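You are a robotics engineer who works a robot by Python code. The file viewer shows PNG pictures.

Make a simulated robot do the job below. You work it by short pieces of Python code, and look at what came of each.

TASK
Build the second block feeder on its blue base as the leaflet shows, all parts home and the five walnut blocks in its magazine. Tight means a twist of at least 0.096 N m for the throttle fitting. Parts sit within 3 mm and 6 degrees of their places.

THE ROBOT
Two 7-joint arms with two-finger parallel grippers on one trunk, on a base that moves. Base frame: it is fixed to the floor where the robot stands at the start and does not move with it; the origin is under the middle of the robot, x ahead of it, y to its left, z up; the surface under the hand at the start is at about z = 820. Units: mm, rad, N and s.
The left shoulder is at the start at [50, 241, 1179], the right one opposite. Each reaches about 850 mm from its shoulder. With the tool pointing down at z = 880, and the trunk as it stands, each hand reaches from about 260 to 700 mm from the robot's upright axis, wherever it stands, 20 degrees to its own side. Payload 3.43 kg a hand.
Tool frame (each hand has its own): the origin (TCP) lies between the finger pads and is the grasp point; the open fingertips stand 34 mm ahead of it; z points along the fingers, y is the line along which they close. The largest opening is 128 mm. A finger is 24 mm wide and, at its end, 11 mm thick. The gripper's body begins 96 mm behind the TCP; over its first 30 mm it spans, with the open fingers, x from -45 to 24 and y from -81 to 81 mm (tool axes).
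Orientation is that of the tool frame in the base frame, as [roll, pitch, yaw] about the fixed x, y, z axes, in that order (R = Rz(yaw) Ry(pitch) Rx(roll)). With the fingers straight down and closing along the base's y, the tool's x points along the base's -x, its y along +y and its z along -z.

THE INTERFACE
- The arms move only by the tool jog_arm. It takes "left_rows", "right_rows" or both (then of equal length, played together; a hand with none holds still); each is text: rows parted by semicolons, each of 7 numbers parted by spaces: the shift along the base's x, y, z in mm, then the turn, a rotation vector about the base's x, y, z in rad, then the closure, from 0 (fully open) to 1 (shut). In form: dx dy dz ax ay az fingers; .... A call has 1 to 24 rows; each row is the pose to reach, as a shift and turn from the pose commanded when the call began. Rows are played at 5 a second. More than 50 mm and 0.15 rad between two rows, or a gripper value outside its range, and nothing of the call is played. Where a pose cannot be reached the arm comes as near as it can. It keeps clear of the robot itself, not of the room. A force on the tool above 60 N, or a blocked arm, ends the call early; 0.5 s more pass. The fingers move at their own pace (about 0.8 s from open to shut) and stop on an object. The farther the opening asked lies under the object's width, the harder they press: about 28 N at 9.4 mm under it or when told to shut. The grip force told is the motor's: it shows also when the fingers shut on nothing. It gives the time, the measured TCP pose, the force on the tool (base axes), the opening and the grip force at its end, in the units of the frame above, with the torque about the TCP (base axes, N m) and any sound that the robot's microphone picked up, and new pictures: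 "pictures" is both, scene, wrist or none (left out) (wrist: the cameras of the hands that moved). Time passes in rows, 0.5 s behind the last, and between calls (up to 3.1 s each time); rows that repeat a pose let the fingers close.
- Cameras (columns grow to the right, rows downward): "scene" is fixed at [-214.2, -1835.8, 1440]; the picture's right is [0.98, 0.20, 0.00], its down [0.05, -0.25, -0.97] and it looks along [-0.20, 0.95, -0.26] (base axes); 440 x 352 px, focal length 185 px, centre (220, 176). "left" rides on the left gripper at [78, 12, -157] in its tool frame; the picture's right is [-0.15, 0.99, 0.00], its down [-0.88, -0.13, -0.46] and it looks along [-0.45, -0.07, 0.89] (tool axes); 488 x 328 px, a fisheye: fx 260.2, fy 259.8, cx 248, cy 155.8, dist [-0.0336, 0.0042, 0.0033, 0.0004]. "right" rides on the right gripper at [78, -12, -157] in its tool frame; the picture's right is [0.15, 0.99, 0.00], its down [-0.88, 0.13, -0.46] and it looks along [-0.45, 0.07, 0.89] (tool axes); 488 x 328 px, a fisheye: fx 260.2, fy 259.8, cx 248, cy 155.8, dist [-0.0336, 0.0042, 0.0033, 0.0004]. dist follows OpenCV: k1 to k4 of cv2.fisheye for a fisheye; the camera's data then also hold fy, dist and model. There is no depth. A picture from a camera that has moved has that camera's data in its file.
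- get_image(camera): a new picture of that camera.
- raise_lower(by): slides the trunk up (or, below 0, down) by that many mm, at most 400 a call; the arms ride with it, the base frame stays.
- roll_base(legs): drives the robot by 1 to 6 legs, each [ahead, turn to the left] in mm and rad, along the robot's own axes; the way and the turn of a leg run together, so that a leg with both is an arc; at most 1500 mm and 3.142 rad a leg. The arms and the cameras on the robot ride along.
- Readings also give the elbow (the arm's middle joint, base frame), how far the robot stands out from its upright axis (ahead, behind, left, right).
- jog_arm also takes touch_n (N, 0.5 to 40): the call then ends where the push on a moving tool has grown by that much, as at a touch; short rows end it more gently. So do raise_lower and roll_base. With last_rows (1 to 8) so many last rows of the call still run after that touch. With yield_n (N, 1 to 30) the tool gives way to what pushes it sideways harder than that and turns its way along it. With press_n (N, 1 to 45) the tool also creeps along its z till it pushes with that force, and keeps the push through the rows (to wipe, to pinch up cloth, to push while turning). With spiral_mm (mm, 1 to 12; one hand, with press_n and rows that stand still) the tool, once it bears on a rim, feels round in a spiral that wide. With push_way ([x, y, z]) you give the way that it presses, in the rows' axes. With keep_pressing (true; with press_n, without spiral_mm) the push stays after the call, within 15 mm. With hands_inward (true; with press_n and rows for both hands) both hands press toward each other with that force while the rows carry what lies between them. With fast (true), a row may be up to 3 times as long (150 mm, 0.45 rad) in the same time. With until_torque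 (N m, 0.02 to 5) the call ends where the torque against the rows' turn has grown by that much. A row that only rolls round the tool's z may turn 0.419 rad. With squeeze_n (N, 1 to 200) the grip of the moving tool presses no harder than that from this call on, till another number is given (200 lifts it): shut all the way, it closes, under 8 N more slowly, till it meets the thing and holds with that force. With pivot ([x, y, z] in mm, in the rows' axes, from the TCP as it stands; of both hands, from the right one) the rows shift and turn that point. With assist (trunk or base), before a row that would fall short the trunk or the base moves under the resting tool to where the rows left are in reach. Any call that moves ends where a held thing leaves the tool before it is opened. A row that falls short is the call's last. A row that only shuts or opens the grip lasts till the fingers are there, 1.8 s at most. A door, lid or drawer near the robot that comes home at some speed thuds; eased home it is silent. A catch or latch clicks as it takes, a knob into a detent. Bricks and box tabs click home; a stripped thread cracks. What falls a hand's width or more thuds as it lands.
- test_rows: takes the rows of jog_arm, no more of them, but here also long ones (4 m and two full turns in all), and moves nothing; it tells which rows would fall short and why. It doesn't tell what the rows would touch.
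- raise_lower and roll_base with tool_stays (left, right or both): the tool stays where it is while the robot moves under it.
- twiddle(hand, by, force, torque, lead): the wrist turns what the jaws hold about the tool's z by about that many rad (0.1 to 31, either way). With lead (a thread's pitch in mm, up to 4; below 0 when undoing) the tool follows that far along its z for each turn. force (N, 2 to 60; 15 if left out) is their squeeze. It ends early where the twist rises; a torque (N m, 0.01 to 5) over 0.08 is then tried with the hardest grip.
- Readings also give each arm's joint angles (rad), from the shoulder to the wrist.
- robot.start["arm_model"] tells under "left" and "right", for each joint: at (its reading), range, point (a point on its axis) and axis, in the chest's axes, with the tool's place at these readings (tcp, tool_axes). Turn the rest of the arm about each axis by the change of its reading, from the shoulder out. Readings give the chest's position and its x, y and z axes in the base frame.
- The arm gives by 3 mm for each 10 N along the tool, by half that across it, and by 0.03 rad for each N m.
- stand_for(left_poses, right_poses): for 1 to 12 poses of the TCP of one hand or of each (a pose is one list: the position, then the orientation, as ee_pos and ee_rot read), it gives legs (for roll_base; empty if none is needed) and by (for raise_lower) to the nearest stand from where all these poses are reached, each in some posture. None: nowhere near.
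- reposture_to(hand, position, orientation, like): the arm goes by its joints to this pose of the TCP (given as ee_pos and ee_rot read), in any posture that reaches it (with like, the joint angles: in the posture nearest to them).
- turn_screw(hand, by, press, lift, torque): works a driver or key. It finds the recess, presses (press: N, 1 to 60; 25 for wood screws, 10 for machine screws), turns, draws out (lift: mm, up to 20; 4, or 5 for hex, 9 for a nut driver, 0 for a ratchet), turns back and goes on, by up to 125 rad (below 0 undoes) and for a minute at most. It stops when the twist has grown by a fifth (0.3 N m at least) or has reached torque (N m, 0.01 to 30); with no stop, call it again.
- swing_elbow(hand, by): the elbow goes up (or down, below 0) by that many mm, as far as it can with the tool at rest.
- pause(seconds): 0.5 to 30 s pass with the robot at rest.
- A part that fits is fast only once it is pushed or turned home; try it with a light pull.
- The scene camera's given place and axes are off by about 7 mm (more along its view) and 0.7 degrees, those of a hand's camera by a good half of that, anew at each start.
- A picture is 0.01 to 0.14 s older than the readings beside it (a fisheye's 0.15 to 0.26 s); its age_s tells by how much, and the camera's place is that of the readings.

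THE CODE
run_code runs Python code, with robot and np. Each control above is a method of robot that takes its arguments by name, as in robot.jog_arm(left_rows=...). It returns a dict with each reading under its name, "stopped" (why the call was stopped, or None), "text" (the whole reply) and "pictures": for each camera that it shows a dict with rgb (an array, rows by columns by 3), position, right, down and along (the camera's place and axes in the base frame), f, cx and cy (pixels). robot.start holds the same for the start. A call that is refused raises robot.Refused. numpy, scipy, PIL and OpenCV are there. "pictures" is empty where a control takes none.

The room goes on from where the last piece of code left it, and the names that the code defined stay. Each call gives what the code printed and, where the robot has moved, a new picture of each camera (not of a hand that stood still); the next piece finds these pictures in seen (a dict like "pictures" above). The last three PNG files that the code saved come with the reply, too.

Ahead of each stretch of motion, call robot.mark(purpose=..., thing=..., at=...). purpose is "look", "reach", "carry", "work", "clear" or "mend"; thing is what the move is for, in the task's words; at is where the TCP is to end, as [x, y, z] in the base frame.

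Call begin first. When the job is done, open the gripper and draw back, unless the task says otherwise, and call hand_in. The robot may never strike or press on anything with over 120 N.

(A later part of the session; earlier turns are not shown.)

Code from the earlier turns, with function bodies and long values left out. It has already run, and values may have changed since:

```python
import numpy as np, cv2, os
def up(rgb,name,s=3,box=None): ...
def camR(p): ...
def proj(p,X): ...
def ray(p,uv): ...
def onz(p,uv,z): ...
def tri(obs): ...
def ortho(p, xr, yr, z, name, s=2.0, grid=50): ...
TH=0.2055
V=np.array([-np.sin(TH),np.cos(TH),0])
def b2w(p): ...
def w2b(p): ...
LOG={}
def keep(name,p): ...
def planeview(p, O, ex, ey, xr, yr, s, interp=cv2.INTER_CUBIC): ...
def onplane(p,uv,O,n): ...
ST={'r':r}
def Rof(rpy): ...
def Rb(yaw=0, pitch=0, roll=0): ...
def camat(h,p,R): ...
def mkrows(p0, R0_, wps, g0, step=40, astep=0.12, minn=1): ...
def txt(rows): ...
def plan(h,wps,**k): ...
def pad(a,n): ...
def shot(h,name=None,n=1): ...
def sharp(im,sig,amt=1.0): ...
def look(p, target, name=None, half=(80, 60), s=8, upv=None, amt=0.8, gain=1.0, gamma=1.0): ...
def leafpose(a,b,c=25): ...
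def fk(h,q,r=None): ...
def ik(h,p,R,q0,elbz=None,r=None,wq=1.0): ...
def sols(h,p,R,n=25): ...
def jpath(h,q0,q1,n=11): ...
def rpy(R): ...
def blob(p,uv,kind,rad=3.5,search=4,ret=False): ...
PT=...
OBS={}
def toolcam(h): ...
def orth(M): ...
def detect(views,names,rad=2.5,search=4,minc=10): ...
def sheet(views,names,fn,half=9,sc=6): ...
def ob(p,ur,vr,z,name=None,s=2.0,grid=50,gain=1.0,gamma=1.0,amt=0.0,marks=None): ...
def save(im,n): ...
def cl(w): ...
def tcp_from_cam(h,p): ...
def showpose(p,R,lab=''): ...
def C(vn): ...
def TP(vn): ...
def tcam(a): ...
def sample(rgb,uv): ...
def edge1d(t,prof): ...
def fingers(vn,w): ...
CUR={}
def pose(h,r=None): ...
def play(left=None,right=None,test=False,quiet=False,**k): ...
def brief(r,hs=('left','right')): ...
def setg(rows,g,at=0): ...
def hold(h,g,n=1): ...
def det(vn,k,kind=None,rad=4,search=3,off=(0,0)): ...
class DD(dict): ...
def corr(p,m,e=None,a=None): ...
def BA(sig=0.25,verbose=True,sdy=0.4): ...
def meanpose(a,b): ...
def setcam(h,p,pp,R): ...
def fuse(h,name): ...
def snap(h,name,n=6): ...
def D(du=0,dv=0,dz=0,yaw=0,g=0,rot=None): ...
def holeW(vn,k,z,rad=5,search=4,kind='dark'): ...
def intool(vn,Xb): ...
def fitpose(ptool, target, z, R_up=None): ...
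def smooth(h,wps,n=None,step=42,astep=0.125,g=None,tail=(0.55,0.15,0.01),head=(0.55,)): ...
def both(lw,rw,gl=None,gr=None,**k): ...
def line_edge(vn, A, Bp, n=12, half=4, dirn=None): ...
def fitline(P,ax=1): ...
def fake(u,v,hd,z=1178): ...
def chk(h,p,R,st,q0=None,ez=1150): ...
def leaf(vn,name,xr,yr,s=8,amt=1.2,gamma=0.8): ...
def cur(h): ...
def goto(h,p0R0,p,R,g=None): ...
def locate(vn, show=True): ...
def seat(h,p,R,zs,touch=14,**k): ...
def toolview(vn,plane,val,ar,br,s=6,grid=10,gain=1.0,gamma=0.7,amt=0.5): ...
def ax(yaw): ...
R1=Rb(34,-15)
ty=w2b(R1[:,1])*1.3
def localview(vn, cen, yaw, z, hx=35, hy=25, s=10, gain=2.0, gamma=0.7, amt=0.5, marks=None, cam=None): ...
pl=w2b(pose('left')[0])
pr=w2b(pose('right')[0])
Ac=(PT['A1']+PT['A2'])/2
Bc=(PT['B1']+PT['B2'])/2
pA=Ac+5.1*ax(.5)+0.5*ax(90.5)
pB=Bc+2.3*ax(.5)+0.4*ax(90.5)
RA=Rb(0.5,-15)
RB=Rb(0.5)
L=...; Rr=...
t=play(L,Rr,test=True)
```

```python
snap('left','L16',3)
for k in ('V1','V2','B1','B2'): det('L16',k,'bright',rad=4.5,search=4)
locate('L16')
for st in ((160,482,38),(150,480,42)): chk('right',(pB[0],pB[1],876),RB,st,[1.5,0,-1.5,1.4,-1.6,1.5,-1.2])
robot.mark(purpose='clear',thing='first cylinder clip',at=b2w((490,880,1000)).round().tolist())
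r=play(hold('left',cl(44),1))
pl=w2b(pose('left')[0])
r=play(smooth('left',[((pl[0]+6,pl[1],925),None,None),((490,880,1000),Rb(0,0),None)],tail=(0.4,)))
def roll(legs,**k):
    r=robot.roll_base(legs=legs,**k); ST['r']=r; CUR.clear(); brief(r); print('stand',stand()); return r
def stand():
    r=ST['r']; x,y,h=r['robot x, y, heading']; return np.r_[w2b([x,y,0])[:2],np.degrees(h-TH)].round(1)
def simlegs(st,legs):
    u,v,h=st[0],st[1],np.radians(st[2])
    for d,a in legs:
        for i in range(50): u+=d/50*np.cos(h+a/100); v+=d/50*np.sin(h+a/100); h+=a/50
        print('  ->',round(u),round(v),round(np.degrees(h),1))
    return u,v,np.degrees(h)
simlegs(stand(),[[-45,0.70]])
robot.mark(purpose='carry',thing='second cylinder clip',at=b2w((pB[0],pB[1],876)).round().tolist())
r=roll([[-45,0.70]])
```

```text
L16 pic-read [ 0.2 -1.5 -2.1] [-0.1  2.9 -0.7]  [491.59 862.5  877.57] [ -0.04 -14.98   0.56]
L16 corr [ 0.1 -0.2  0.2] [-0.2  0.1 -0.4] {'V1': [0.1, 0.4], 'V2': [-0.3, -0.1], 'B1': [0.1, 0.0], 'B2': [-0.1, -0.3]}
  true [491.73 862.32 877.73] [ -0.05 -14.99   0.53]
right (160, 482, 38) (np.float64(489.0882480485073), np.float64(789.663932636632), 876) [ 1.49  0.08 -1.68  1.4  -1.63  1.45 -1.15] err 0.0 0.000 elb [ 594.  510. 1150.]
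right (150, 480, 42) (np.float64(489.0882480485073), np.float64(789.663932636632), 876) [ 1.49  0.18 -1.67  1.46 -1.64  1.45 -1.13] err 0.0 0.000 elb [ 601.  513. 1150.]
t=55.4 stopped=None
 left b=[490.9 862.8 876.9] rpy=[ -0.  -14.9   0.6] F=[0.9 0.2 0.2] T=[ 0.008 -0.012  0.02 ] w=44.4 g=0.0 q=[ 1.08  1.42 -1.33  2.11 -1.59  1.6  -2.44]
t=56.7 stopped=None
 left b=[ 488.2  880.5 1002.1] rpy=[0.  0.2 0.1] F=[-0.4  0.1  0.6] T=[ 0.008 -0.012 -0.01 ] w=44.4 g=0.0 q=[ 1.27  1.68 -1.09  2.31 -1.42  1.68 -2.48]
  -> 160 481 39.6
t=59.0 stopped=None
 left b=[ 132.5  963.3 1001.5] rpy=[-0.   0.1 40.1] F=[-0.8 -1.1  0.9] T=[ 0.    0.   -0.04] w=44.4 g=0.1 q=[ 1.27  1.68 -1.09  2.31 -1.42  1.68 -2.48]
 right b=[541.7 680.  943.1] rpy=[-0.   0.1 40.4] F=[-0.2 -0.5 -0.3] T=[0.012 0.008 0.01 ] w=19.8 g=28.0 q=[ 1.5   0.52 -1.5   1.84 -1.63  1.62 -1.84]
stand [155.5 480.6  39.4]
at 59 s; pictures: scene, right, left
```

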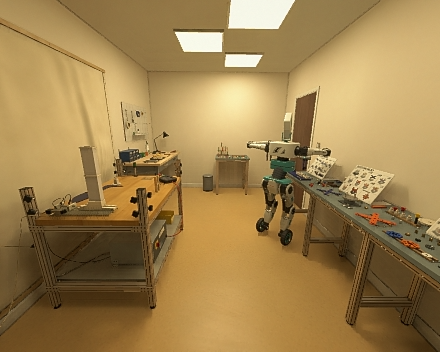

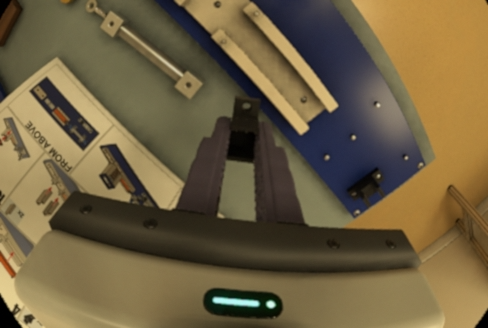

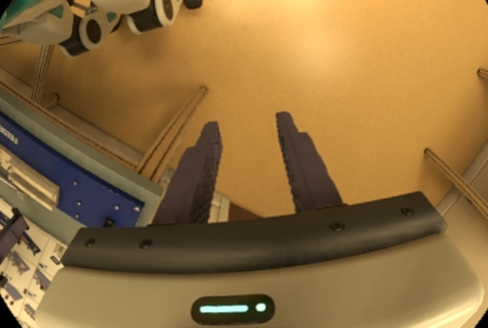

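```python
snap('right','R16',4)
for k in ('V1','V2','B1','B2'): det('R16',k,'bright',rad=3.2,search=4)
for k in ('cp1','cp2'): det('R16',k,rad=3.5,search=4)
locate('R16')
Rr=smooth('right',[((pB[0],pB[1],925),RB,None),((pB[0],pB[1],885),None,None)])
t=play(None,Rr,test=True)
if 'every row' in t['text']:
    r=play(None,Rr); snap('right','R17')
    for k in ('V1','V2'): det('R17',k,'bright',rad=4.5,search=4)
    det('R17','S2','dark',rad=3,search=3); det('R17','cp1','dark',rad=3,search=3)
    sheet(['R17'],['V1','V2','B2','S2','cp1','A2','T1'],'b.png',half=12,sc=8)
    localview_=localview('R17',PT['B2'],0,841.3,14,14,25,gain=2.5); save(localview_,'a.png')
```

```text
R16 pic-read [-0.2 -0.   1. ] [-0.6 -0.1  1. ]  [541.63 679.95 943.61] [-0.04  0.11 40.43]
R16 corr [0.1 0.7 0.9] [-0.1 -0.3  0.5] {'V1': [-0.1, -0.1], 'V2': [-0.0, -0.5], 'B1': [0.0, 0.4], 'B2': [0.1, 0.1], 'cp1': [0.2, 0.2], 'cp2': [-0.2, -0.1]}
  true [541.76 680.69 944.49] [-0.05  0.12 40.46]
10 rows: every row is in reach
t=61.2 stopped=None
 right b=[488.6 789.3 885. ] rpy=[ 0.2 -0.   0.3] F=[ 0.1  0.8 -0.2] T=[ 0.022  0.006 -0.02 ] w=19.8 g=28.1 q=[ 1.4   0.12 -1.56  1.43 -1.74  1.53 -1.15]
R17 pic-read [ 0.7  0.6 -0.1] [-1.   2.4 -1.8]  [488.98 789.59 884.97] [ 0.18 -0.07  0.3 ]
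at 61 s; pictures: scene, right, b.png, a.png
```

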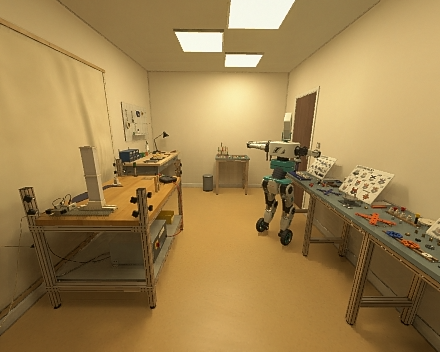

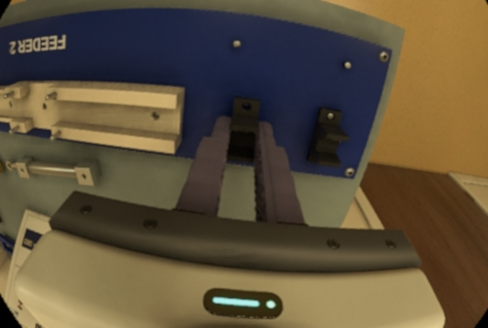

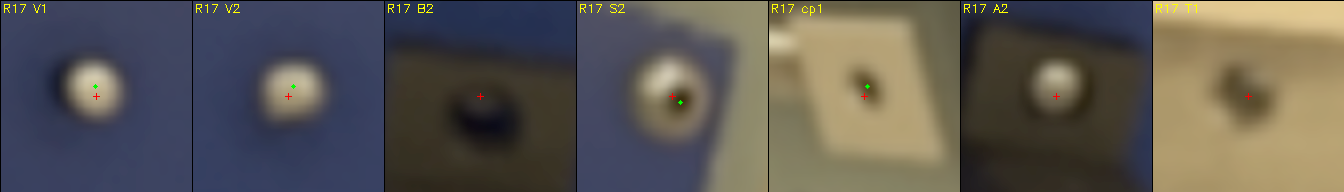

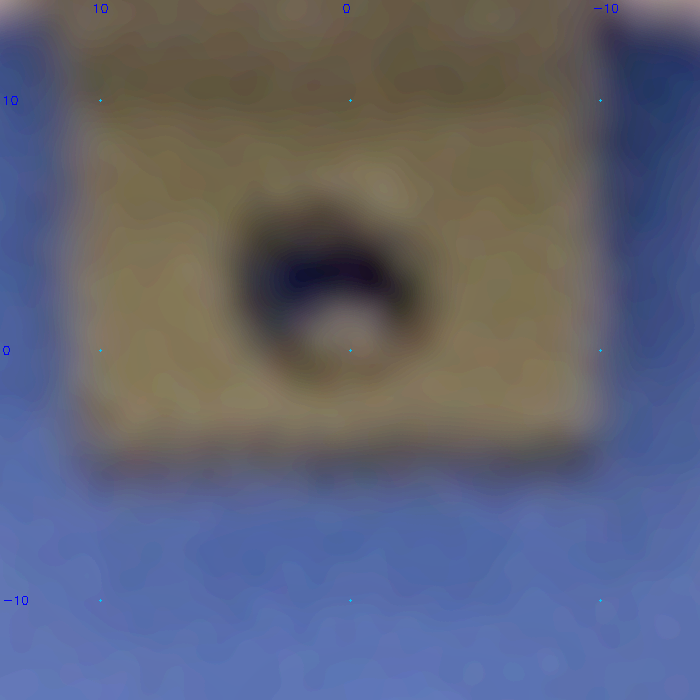

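```python
OBS.pop(('R17','S2'),None); det('R17','A2','bright',rad=4,search=3); locate('R17')
robot.mark(purpose='work',thing='second cylinder clip',at=b2w((pB[0],pB[1],876)).round().tolist())
r=seat('right',pB,RB,[884,880,876,872,869])
```

```text
R17 corr [ 1.  -0.2  1.2] [ 0.4  0.1 -0.1] {'V1': [0.1, -0.1], 'V2': [-0.2, -0.1], 'cp1': [0.1, -0.0], 'A2': [0.0, 0.5]}
  true [490.01 789.38 886.15] [ 0.2  -0.08  0.29]
t=62.9 stopped=stopped in row 5 (right hand): the force on the tool changed by as much as was asked; the commanded pose now lies on the row's line, as far along as the tool got
 right b=[489.  789.3 876. ] rpy=[-0.   0.1  0.3] F=[ 0.4 -1.6  0.9] T=[ 0.084 -0.038 -0.06 ] w=19.8 g=28.1 q=[ 1.39  0.12 -1.58  1.42 -1.74  1.52 -1.15]
  > heard: snap
  > stopped in row 5 (right hand): the force on the tool changed by as much as was asked; the commanded pose now lies on the row's line, as far along as the tool got
at 63 s; pictures: scene, right
```

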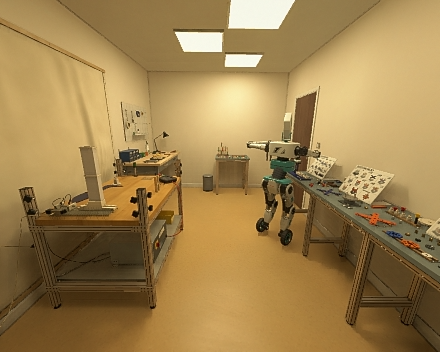

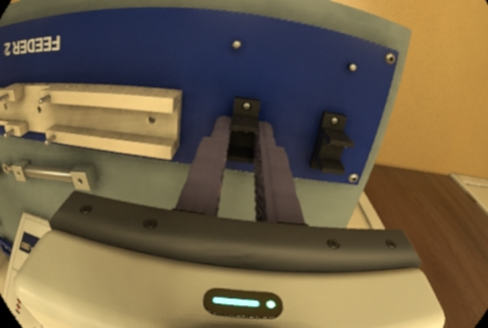

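```python
print(w2b(onz(LOG['S2'],[[371.8,207.1],[386.8,207.1],[349.1,207.5]],828)).round())
robot.mark(purpose='clear',thing='second cylinder clip',at=b2w((520,700,1000)).round().tolist())
r=play(None,hold('right',cl(44),1))
pr=w2b(pose('right')[0])
r=play(None,smooth('right',[((pr[0],pr[1],925),None,None),((520,680,1010),Rb(4,0),None)],tail=(0.4,)))
st=stand(); legs=[[-150,0],[-40,np.radians(90-st[2])]]; simlegs(st,legs)
robot.mark(purpose='reach',thing='orange slide',at=b2w((730,-400,860)).round().tolist())
r=roll(legs)
```

```text
[[ 611. -407.  828.]
 [ 729. -407.  828.]
 [ 427. -414.  828.]]
t=63.7 stopped=None
 right b=[489.7 789.4 874.6] rpy=[-0.1  0.1  0.3] F=[ 0.5  0.2 -0.7] T=[ 0.002  0.01  -0.01 ] w=43.7 g=0.1 q=[ 1.39  0.12 -1.58  1.42 -1.74  1.52 -1.15]
t=65.3 stopped=None
 right b=[ 518.9  680.3 1011.5] rpy=[0.1 0.3 4.2] F=[ 0.8 -0.1  0. ] T=[ 0.008 -0.012  0.   ] w=43.7 g=0.1 q=[ 1.58  0.48 -1.39  1.87 -1.51  1.74 -1.13]
  -> 40 385 39.5
  -> 23 350 90.0
t=69.1 stopped=None
 left b=[-362.2  638.7 1001.6] rpy=[-0.   0.1 90.6] F=[ 0.8 -0.2 -0.5] T=[-0.039  0.008  0.02 ] w=44.4 g=0.1 q=[ 1.27  1.68 -1.09  2.31 -1.42  1.68 -2.48]
 right b=[ 104.   757.5 1011.8] rpy=[-0.1  0.2 54.7] F=[-0.5  0.2  0.3] T=[0.022 0.057 0.01 ] w=43.7 g=0.0 q=[ 1.58  0.47 -1.39  1.86 -1.51  1.74 -1.13]
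stand [ 23.7 354.6  90.1]
at 69 s; pictures: scene, right, left
```

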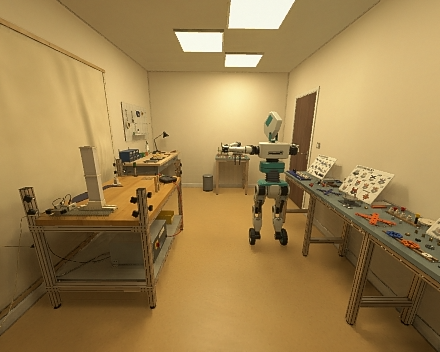

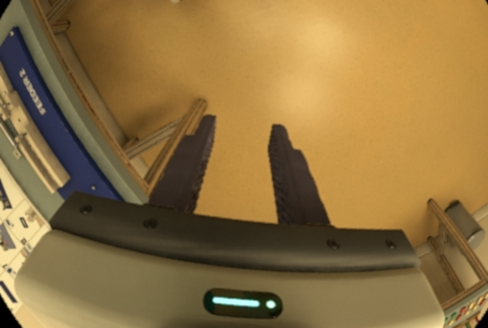

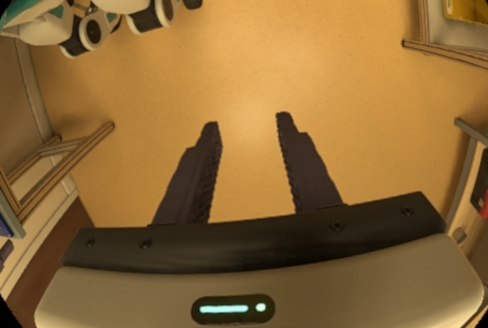

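```python
S=shot('scene','S3',8)
print(w2b(onz(S,[[153,308],[182,230],[323.5/1,324],[305.5,255]],0)).round())
up(S['rgb'],'s.png',9,(225,105,325,255))
print(w2b(onplane(S,[[247,237],[288,237]],b2w([0,354,0]),V)).round())
```

```text
[[-1135.  -561.     0.]
 [-1132.   628.     0.]
 [  197.  -689.     0.]
 [  408.    89.     0.]]
[[-236.  354.   64.]
 [ 293.  354.   64.]]
at 69 s; pictures: s.png
```

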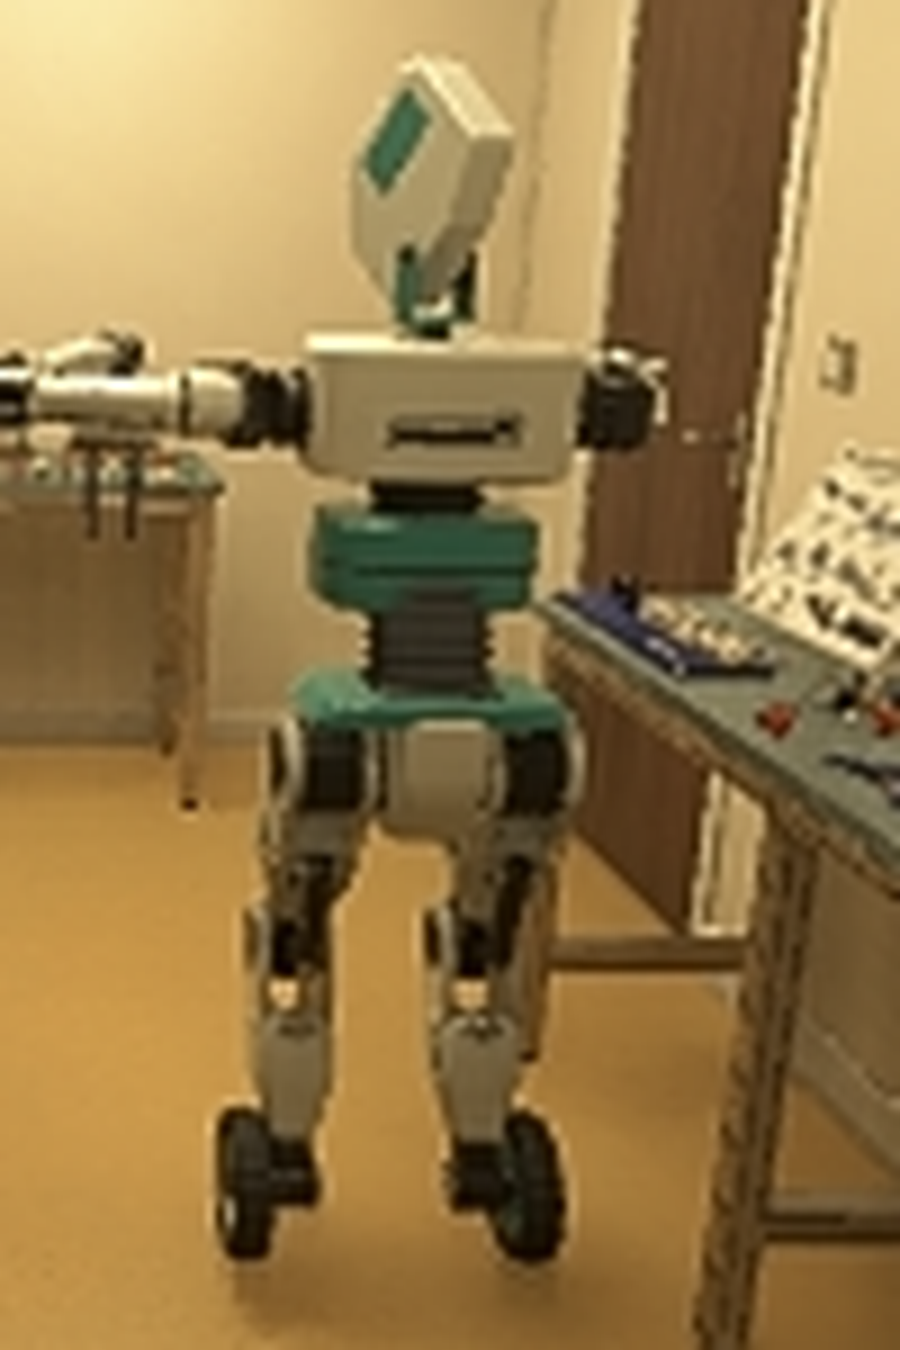

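```python
r=roll([[-560,0],[0,-np.radians(50)]])
Rr=smooth('right',[((660,-400,985),Rb(0,0),None)],g=cl(60))
t=play(None,Rr,test=True)
if 'every row' in t['text']:
    r=play(None,Rr); snap('right','R18')
    ob('R18',(520,820),(-560,-260),830,'a.png',s=4,grid=10,gamma=0.8,amt=0.6)
```

```text
t=74.7 stopped=None
 left b=[  -0.8  272.1 1001. ] rpy=[ 0.1 -0.1 40.2] F=[0.9 0.3 0.1] T=[0.01  0.049 0.01 ] w=44.4 g=0.1 q=[ 1.27  1.68 -1.09  2.31 -1.42  1.68 -2.48]
 right b=[ 386.3  -10.1 1011.5] rpy=[0.  0.2 4.5] F=[-0.6  0.3  0.7] T=[-0.045 -0.021  0.03 ] w=43.7 g=0.1 q=[ 1.58  0.47 -1.39  1.87 -1.51  1.74 -1.13]
stand [  23.8 -213.    39.7]
15 rows: every row is in reach
t=78.0 stopped=None
 right b=[ 660.3 -400.4  985.4] rpy=[-0.  -0.   0.1] F=[ 0.3  0.1 -0.9] T=[0.016 0.027 0.   ] w=59.8 g=0.0 q=[ 1.37  1.57 -1.26  1.64 -1.56  1.68 -2.39]
R18 pic-read [-0.2 -1.2 -0.8] [0.6 2.7 2. ]  [ 660.22 -400.97  985.  ] [-0.02 -0.08  0.18]
at 78 s; pictures: scene, right, left, a.png
```

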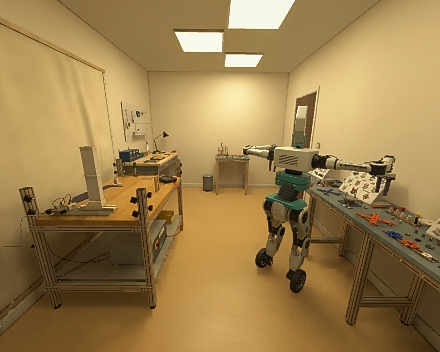

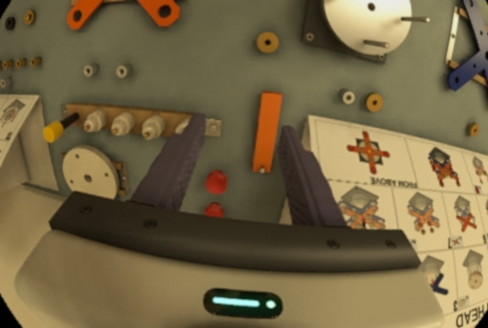

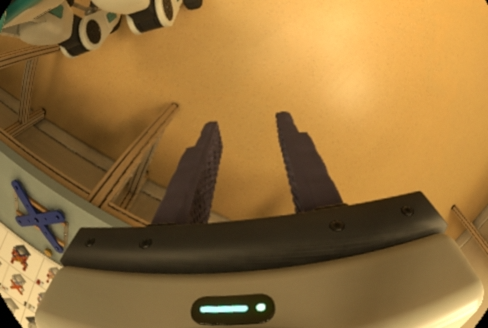

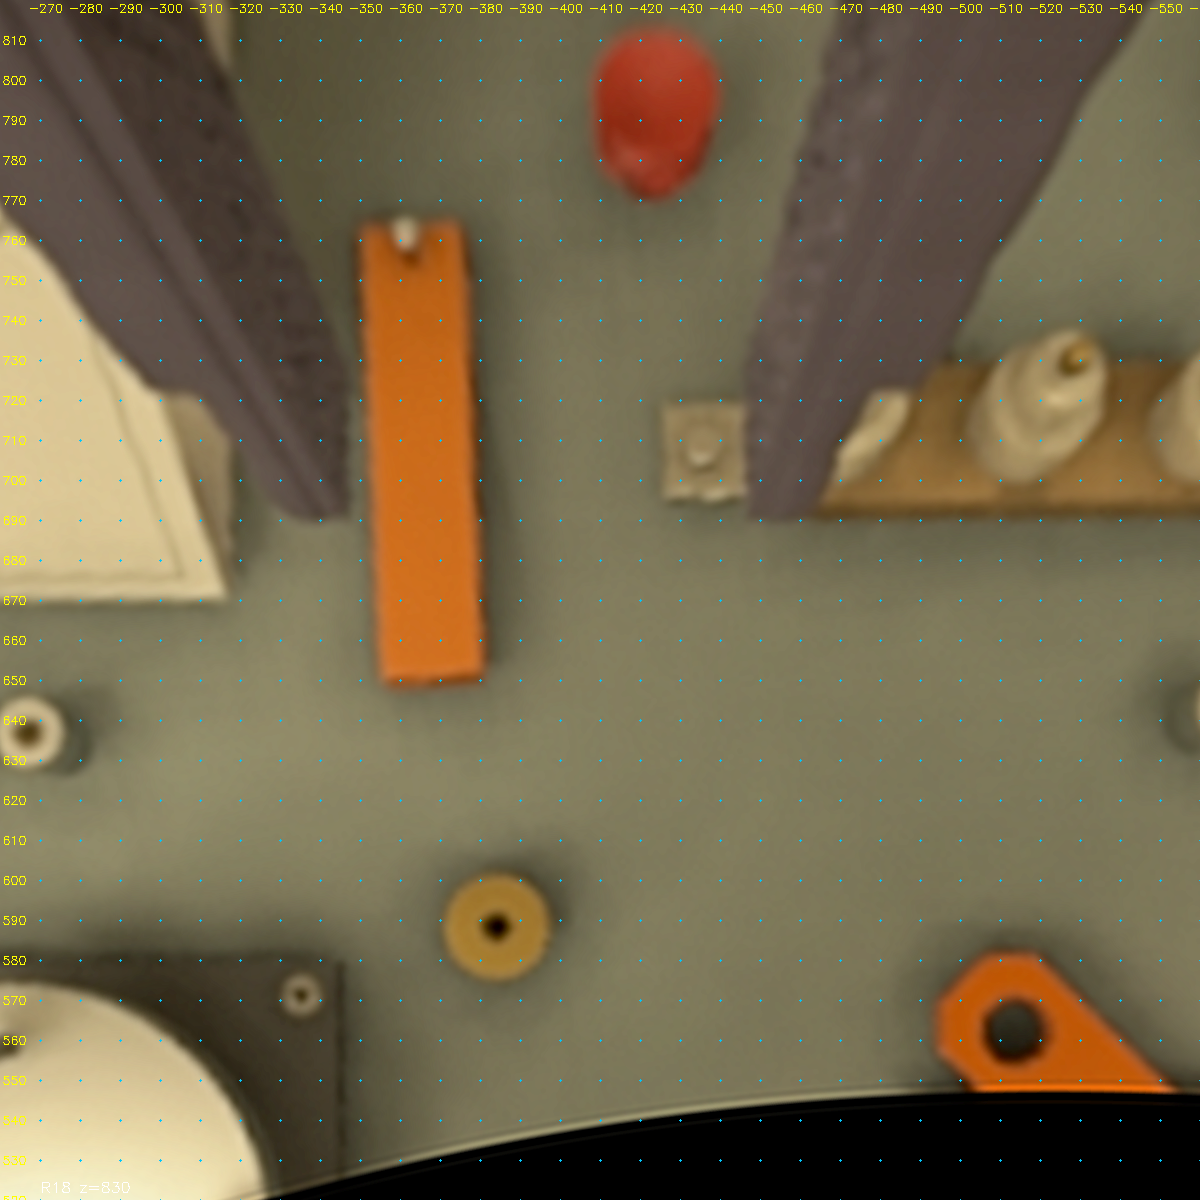

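```python
Rr=smooth('right',[((707,-365,905),Rb(-87.1),None)],g=0,astep=0.14)
t=play(None,Rr,test=True)
if 'every row' in t['text']:
    r=play(None,Rr); snap('right','R19')
    save(np.hstack([localview('R19',(707,-365),2.9,z,70,25,8,gain=1,gamma=0.8) for z in (820,832)]+[localview('R18',(707,-365),2.9,832,70,25,8,gain=1,gamma=0.8)]),'a.png')
```

```text
14 rows: every row is in reach
t=80.8 stopped=None
 right b=[ 707.7 -364.3  904.3] rpy=[ -0.1   0.3 -87.6] F=[-0.  -0.7  0.2] T=[-0.021  0.045  0.   ] w=127.8 g=0.1 q=[ 1.28  1.37 -1.38  1.4  -1.61  1.48 -0.9 ]
R19 pic-read [-0.4 -1.  -0.9] [1.3 1.6 0.2]  [ 707.44 -364.75  903.87] [ -0.14   0.25 -87.55]
at 81 s; pictures: scene, right, a.png
```

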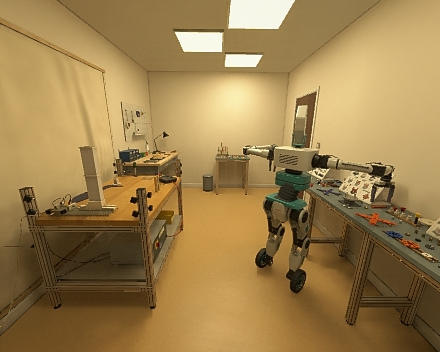

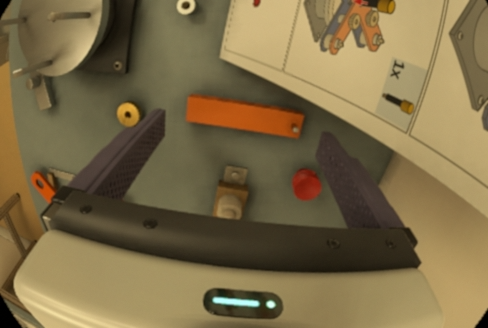

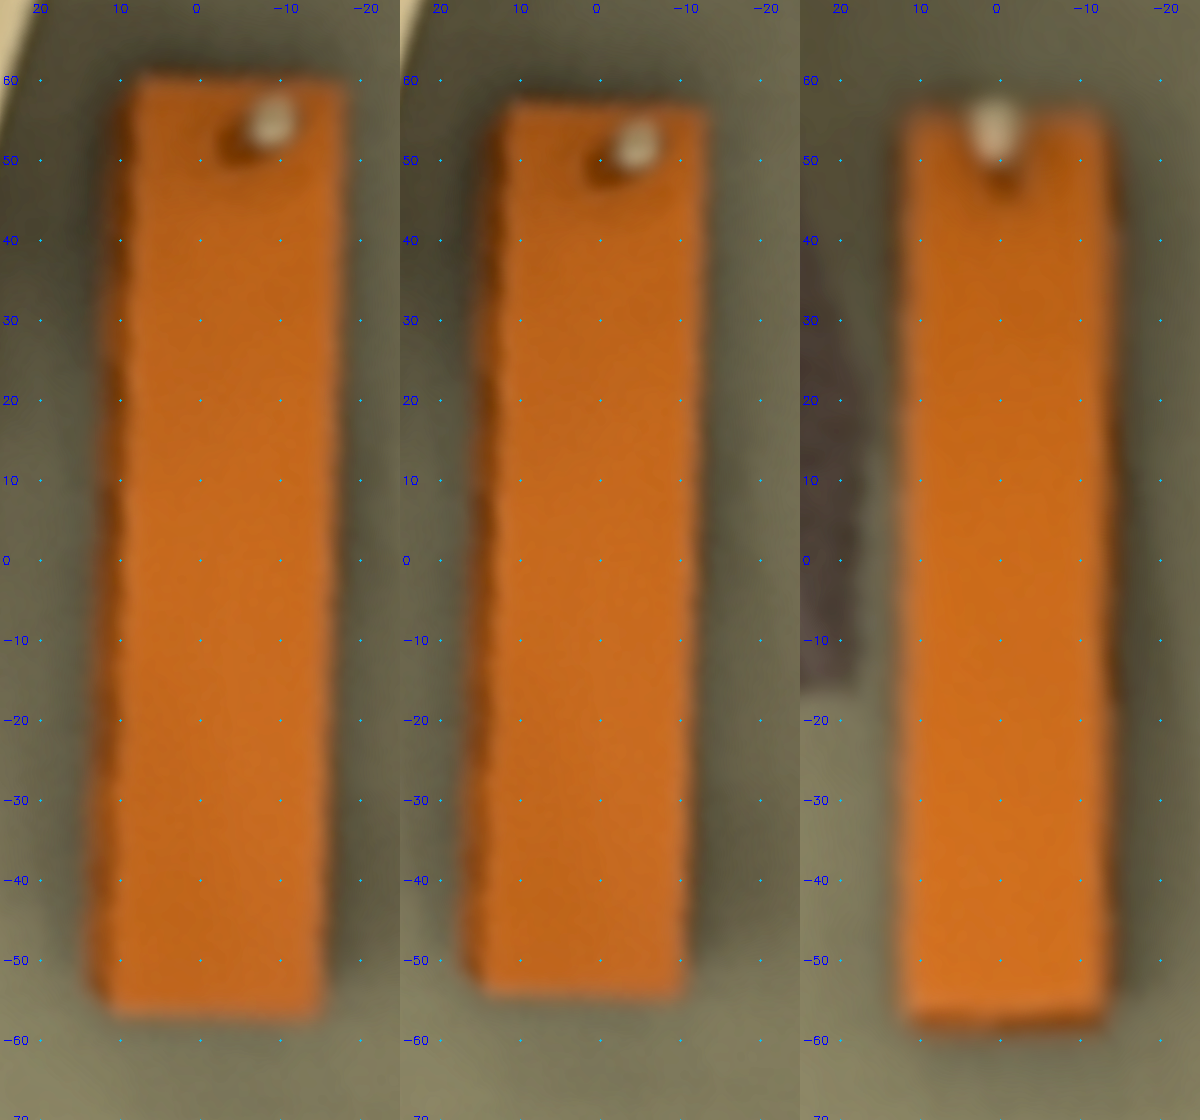

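```python
def settle():
    r=robot.pause(seconds=0.5); ST['r']=r; CUR.clear(); return r
settle(); snap('right','R19')
def ledge(vn,cen,yaw,z,a,b,n=14,half=2.5,cam=None):
    # edge in a local frame from (x,y)=a to b ; returns local points
    f=lambda q: np.r_[cen[:2],0]+ax(yaw)*q[0]+ax(yaw+90)*q[1]+[0,0,z]
    P=line_edge(vn,f(a),f(b),n,half)-np.r_[cen[:2],z]; return np.stack([P@ax(yaw),P@ax(yaw+90)],1)
def eline(P,axis=0):
    k,s,n=fitline(P,axis); return 'at0 %.2f slope %.2f deg sd %.2f n%d'%(k[1],np.degrees(k[0]),s,n)
save(np.hstack([localview('R19',(707,-365),2.9,z,70,25,8,gain=1,gamma=0.8) for z in (820,832)]+[localview('R18',(707,-365),2.9,832,70,25,8,gain=1,gamma=0.8)]),'a.png')
for vn in ('R19','R18'):
    print(vn,'far side',eline(ledge(vn,(707,-365),2.9,832,(-48,-12.5),(45,-12.5))))
    print(vn,'ends',np.median(ledge(vn,(707,-365),2.9,832,(-56,-8),(-56,8),5,4)[:,0]),np.median(ledge(vn,(707,-365),2.9,832,(56,5),(56,9),3,4)[:,0]))
```

```text
R19 pic-read [-0.4 -1.  -0.8] [ 2.3 -0.1 -1.7]  [ 707.34 -364.94  904.08] [ -0.14   0.28 -87.37]
R19 far side at0 -12.79 slope -0.20 deg sd 0.05 n14
R19 ends -55.496847416088016 56.1574769377707
R18 far side at0 -12.88 slope -0.16 deg sd 0.07 n14
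R18 ends -56.76176085472108 55.566486060619376
at 81 s; pictures: scene, a.png
```

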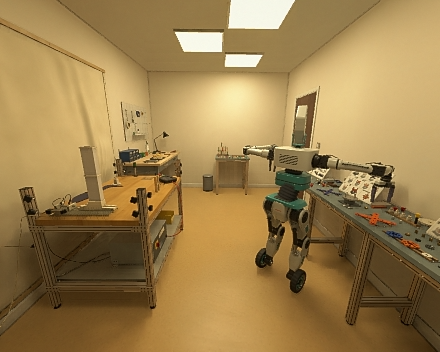

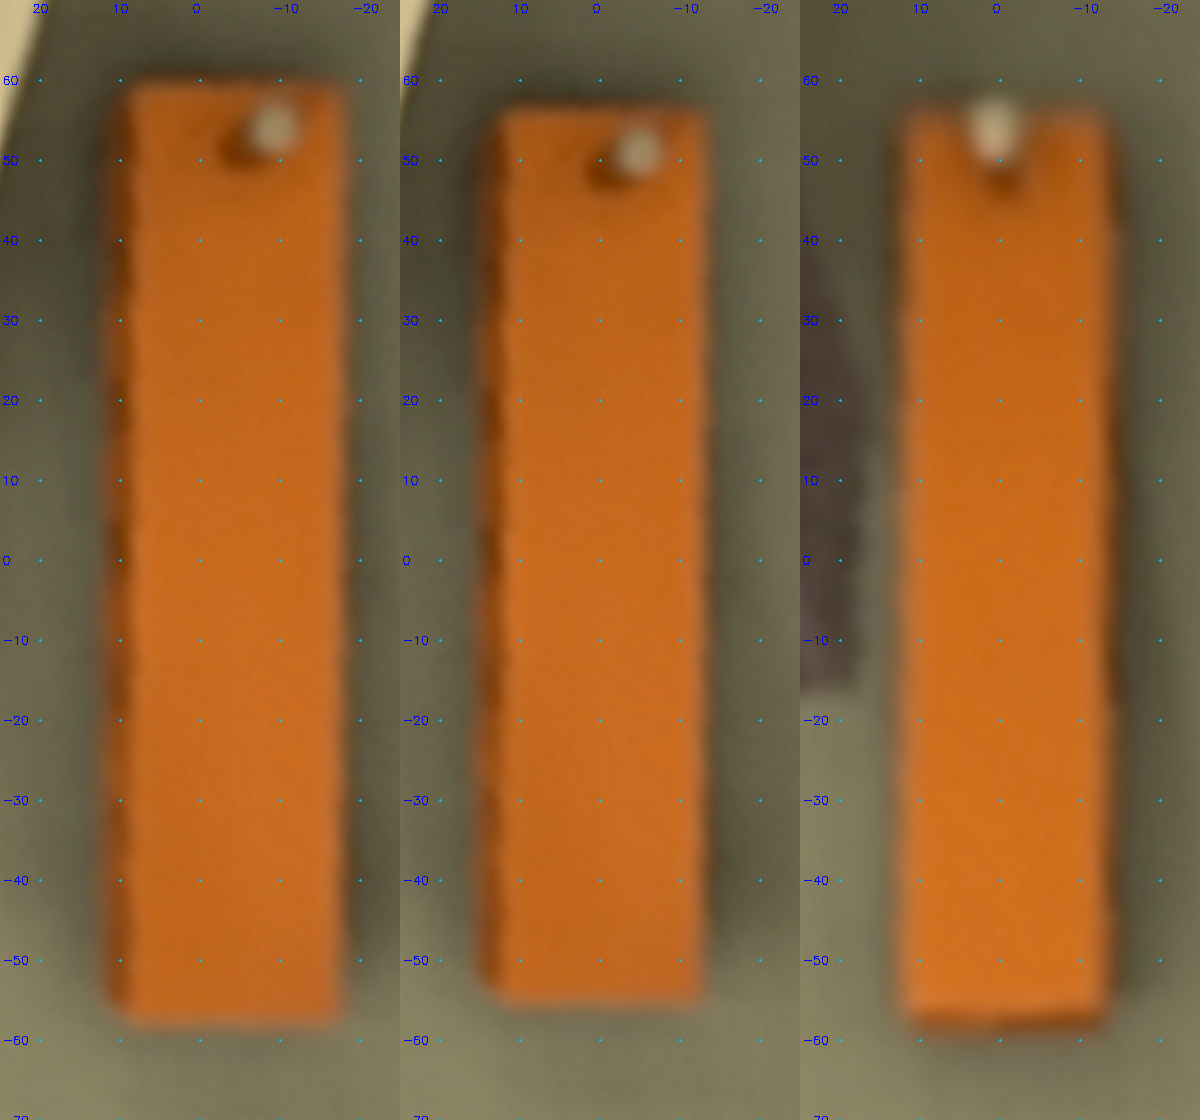

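```python
r=play(None,smooth('right',[((707.3,-365.3,857),Rb(-87.3),None)],step=25,tail=(0.4,0.05)))
settle(); snap('right','R20')
im=toolview('R20','z',25,(-80,80),(-25,25),9.5,gamma=0.8); im2=toolview('R20','z',34,(-80,80),(-25,25),9.5,gamma=0.8)
save(np.vstack([im,im2]),'a.png')
p=w2b(TP('R20')[0]); print('far side',eline(ledge('R20',p,2.7,832,(-45,-12.5),(40,-12.5))), 'near bottom',eline(ledge('R20',p,2.7,820,(-40,12.5),(40,12.5),half=1.8)))
```

```text
t=82.4 stopped=None
 right b=[ 706.7 -364.3  856. ] rpy=[  0.3  -0.1 -87.5] F=[ 0.4 -0.4 -0.4] T=[-0.01   0.002  0.01 ] w=127.8 g=0.0 q=[ 1.19  1.35 -1.41  1.37 -1.61  1.34 -0.91]
R20 pic-read [-0.9 -2.9  1.4] [-2.   1.2 -0.5]  [ 706.32 -365.55  856.9 ] [  0.28  -0.17 -87.51]
far side at0 -12.12 slope -0.17 deg sd 0.05 n14 near bottom at0 12.73 slope -0.15 deg sd 0.05 n14
at 83 s; pictures: scene, right, a.png
```

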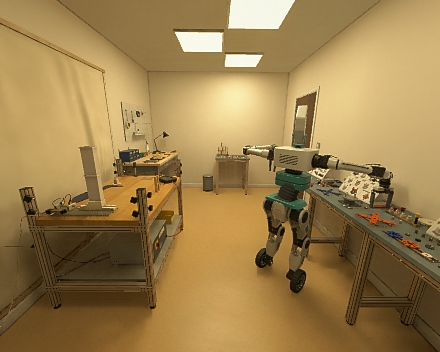

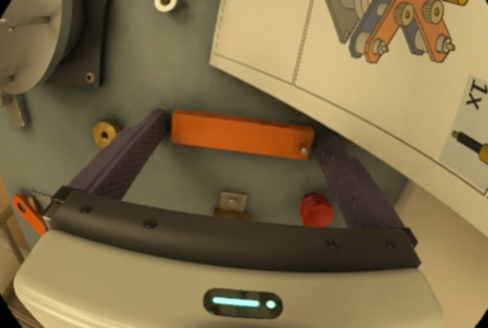

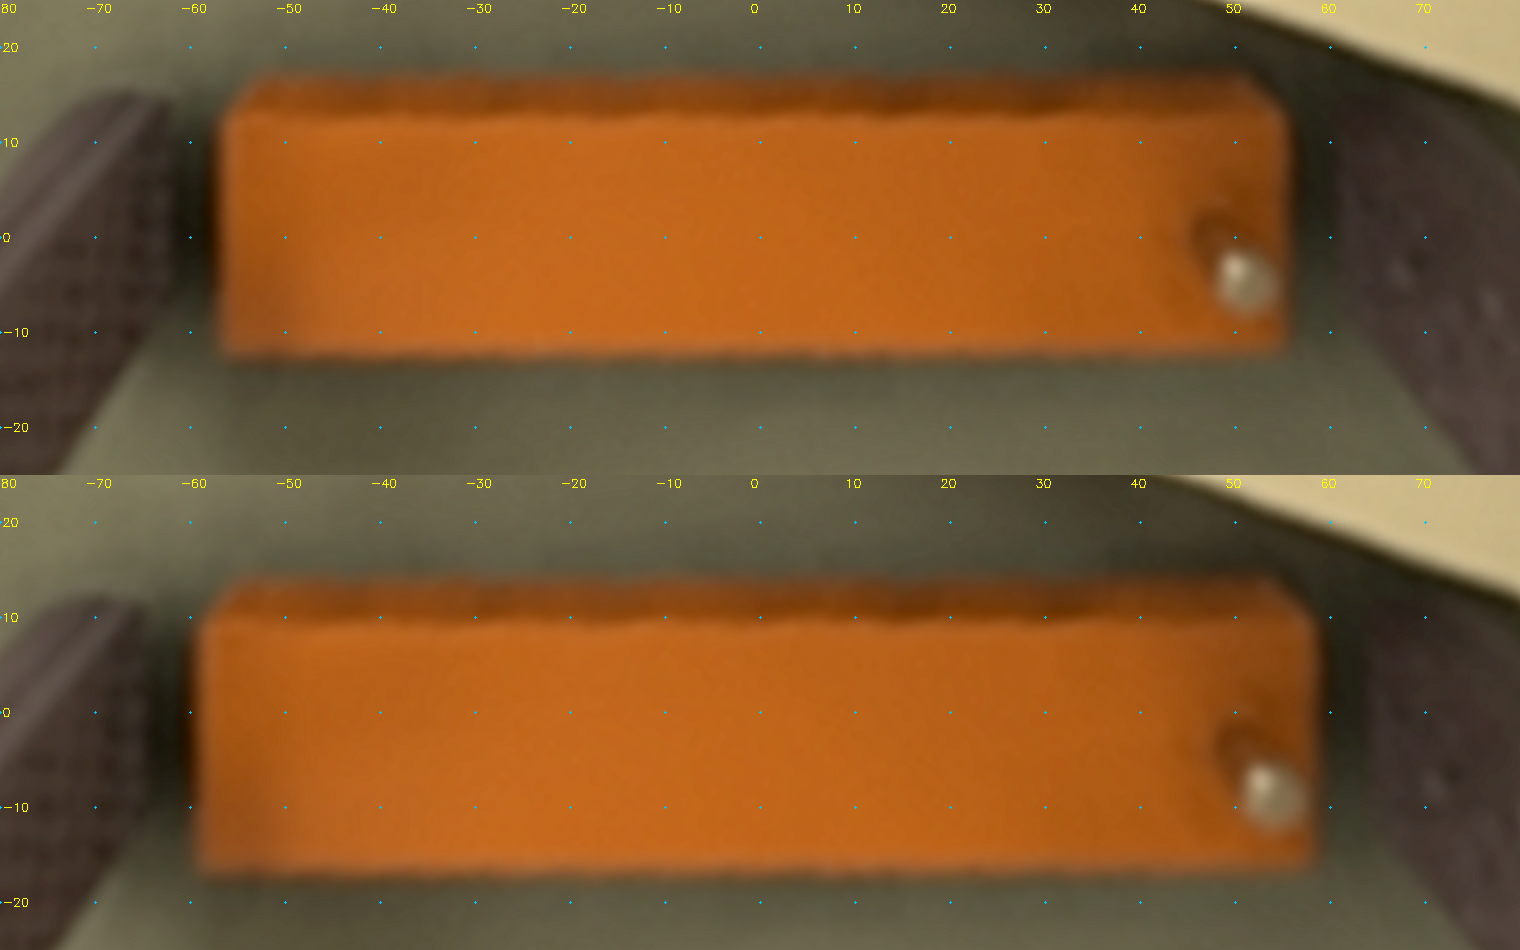

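```python
r=play(None,hold('right',1,2))
snap('right','R21',4)
pr=w2b(pose('right')[0]); ZG_slide=pr[2]
robot.mark(purpose='carry',thing='orange slide',at=b2w((488,676,882)).round().tolist())
Rr=smooth('right',[((pr[0],pr[1],920),None,None),((610,-365,1005),Rb(-80),None),((420,-40,1005),Rb(2),None)],step=46,astep=0.14,tail=(0.4,))
t=play(None,Rr,test=True)
if 'every row' in t['text']:
    r=play(None,Rr); settle(); snap('right','R22',4)
    save(np.vstack([toolview(v,'z',25,(-80,80),(-25,25),9.5,gamma=0.8) for v in ('R21','R22')]),'a.png')
st=stand(); print(st); simlegs(st,[[0,np.radians(90-st[2])],[500,0],[0,-np.radians(53)],[185,0]])
```

```text
t=84.1 stopped=None
 right b=[ 706.8 -364.2  856.2] rpy=[  0.3  -0.2 -87.5] F=[0.3 0.1 0.1] T=[-0.012 -0.008 -0.04 ] w=110.6 g=27.9 q=[ 1.19  1.35 -1.41  1.37 -1.61  1.34 -0.91]
R21 pic-read [-0.9 -2.8  1.4] [-1.9  1.1 -0.6]  [ 706.31 -365.6   856.89] [  0.29  -0.18 -87.51]
16 rows: every row is in reach
t=87.7 stopped=None
 right b=[ 422.1  -38.1 1005.4] rpy=[0.1 0.3 2.4] F=[ 0.   0.5 -0.1] T=[-0.051  0.     0.   ] w=110.6 g=27.7 q=[ 1.55  0.6  -1.36  1.9  -1.53  1.76 -1.18]
R22 pic-read [-0.1 -1.8 -0.3] [ 0.4  3.2 -2.7]  [ 422.11  -39.36 1005.23] [0.11 0.19 2.22]
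[  23.8 -213.    39.7]
  -> 24 -213 90.0
  -> 24 287 90.0
  -> 24 287 37.0
  -> 172 398 37.0
at 88 s; pictures: scene, right, a.png
```

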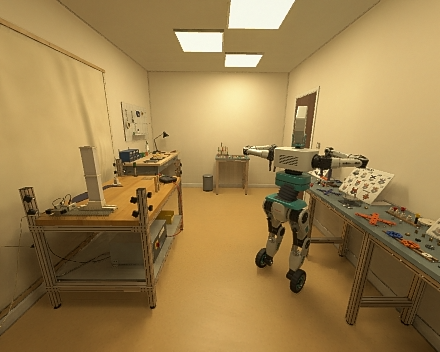

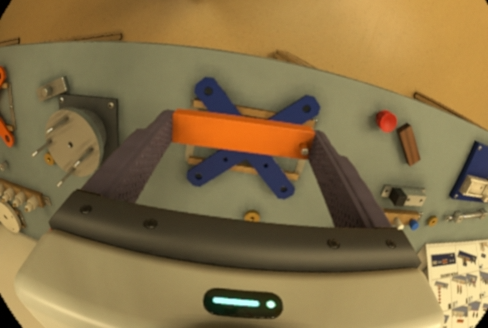

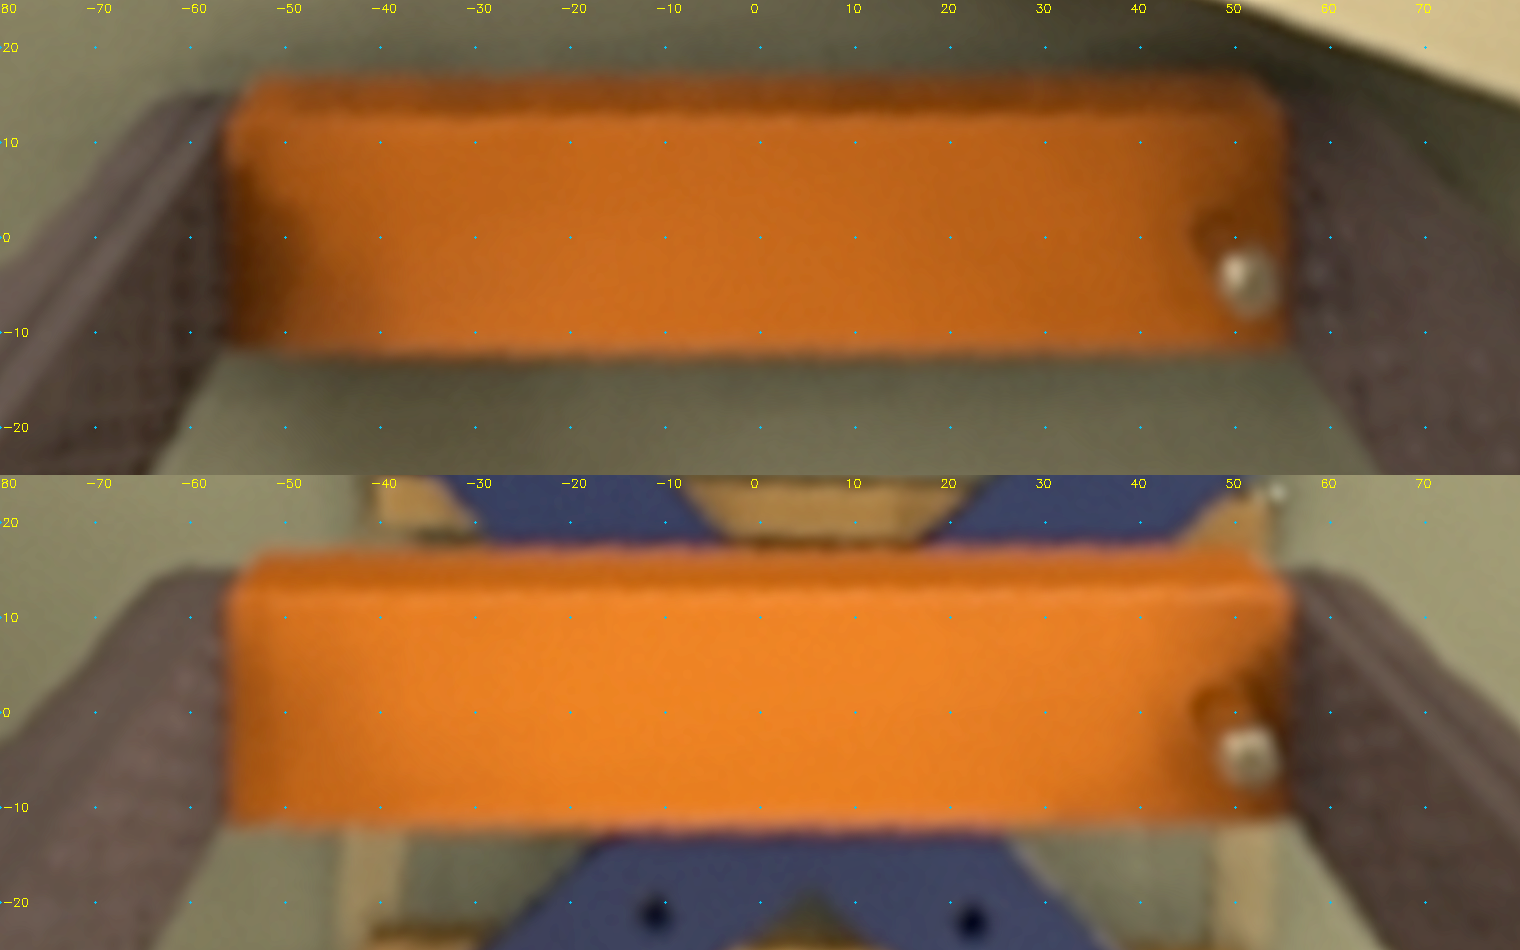

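```python
legs=[[0,np.radians(90-st[2])],[430,0],[130,-np.radians(53)],[115,0]]; simlegs(st,legs)
r=roll(legs)
settle(); snap('right','R23',4)
```

```text
-> 24 -213 90.0
  -> 24 217 90.0
  -> 80 329 37.0
  -> 172 398 37.0
t=96.6 stopped=None
 left b=[ 174.2  879.4 1000.8] rpy=[ 0.  -0.  37.4] F=[0.4 0.1 0.6] T=[0.006 0.029 0.01 ] w=44.4 g=0.1 q=[ 1.26  1.68 -1.08  2.31 -1.42  1.68 -2.48]
 right b=[ 578.8  549.6 1004.6] rpy=[ 0.  -0.2 -0.6] F=[-0.6  0.  -0.2] T=[0.004 0.02  0.02 ] w=110.6 g=28.2 q=[ 1.54  0.6  -1.36  1.9  -1.52  1.76 -1.19]
stand [173.4 398.2  36.9]
R23 pic-read [ 0.6 -1.6  0.7] [-2.5 -0.7 -0.7]  [ 579.33  548.79 1005.15] [-0.04 -0.15 -0.59]
at 97 s; pictures: scene, right, left
```

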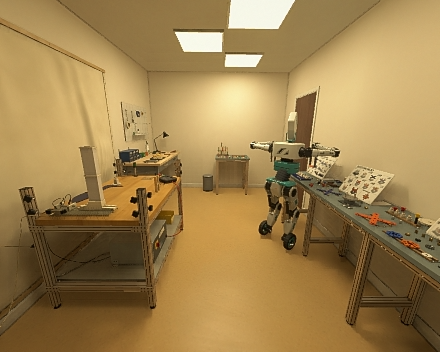

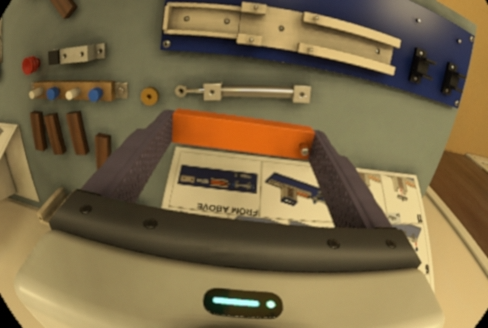

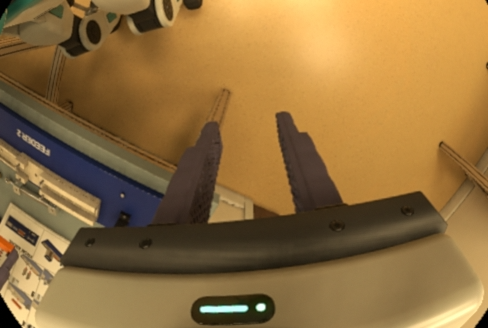

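```python
for k in ('cp1','cp2','eye','nut'): det('R23',k,rad=3,search=4)
for k in ('V1','V2'): det('R23',k,'bright',rad=2.5,search=3)
locate('R23')
pS=np.array([487.75,676.6,903.5]); RS=Rb(0.5)
Rr=smooth('right',[((pS[0],pS[1],935),RS,None),(pS,None,None)],tail=(0.4,0.05))
t=play(None,Rr,test=True)
if 'every row' in t['text']:
    r=play(None,Rr); settle(); snap('right','R24')
    det('R24','V2','bright',rad=4,search=4); det('R24','V1','bright',rad=3.5,search=4); det('R24','B2','bright',rad=3.5,search=4); det('R24','cp2',rad=3,search=4); det('R24','eye',rad=3,search=4); det('R24','nut',rad=2.5,search=4)
    locate('R24')
    ob('R24',(440,540),(570,770),864,'a.png',s=7.5,grid=10,gamma=0.8,amt=0.5)
```

```text
R23 corr [ 1.2  0.7 -0.3] [-0.3 -0.9  1.9] {'cp1': [0.2, 0.0], 'cp2': [0.1, 0.1], 'eye': [-0.1, 0.2], 'nut': [0.1, 0.0], 'V1': [-0.1, 0.1], 'V2': [-0.1, -0.3]}
  true [ 580.58  549.51 1004.9 ] [-0.05 -0.1  -0.48]
7 rows: every row is in reach
t=98.8 stopped=None
 right b=[486.9 677.2 903.1] rpy=[ 0.3 -0.1  0.5] F=[ 0.6 -0.  -0.5] T=[-0.015  0.024  0.03 ] w=110.6 g=27.9 q=[ 1.41  0.13 -1.53  1.57 -1.73  1.59 -1.07]
R24 pic-read [ 0.2 -2.6  1.2] [-0.3  2.6 -3.1]  [487.21 675.73 904.09] [ 0.26 -0.13  0.43]
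R24 corr [ 0.4  0.9 -0.8] [0.5 0.1 0.2] {'V2': [-0.1, -0.3], 'V1': [-0.0, 0.1], 'B2': [0.0, 0.3], 'cp2': [1.2, -13.5], 'eye': [0.0, 0.0], 'nut': [-0.1, 0.4]}
  true [487.62 676.59 903.25] [ 0.28 -0.13  0.44]
at 99 s; pictures: scene, right, a.png
```

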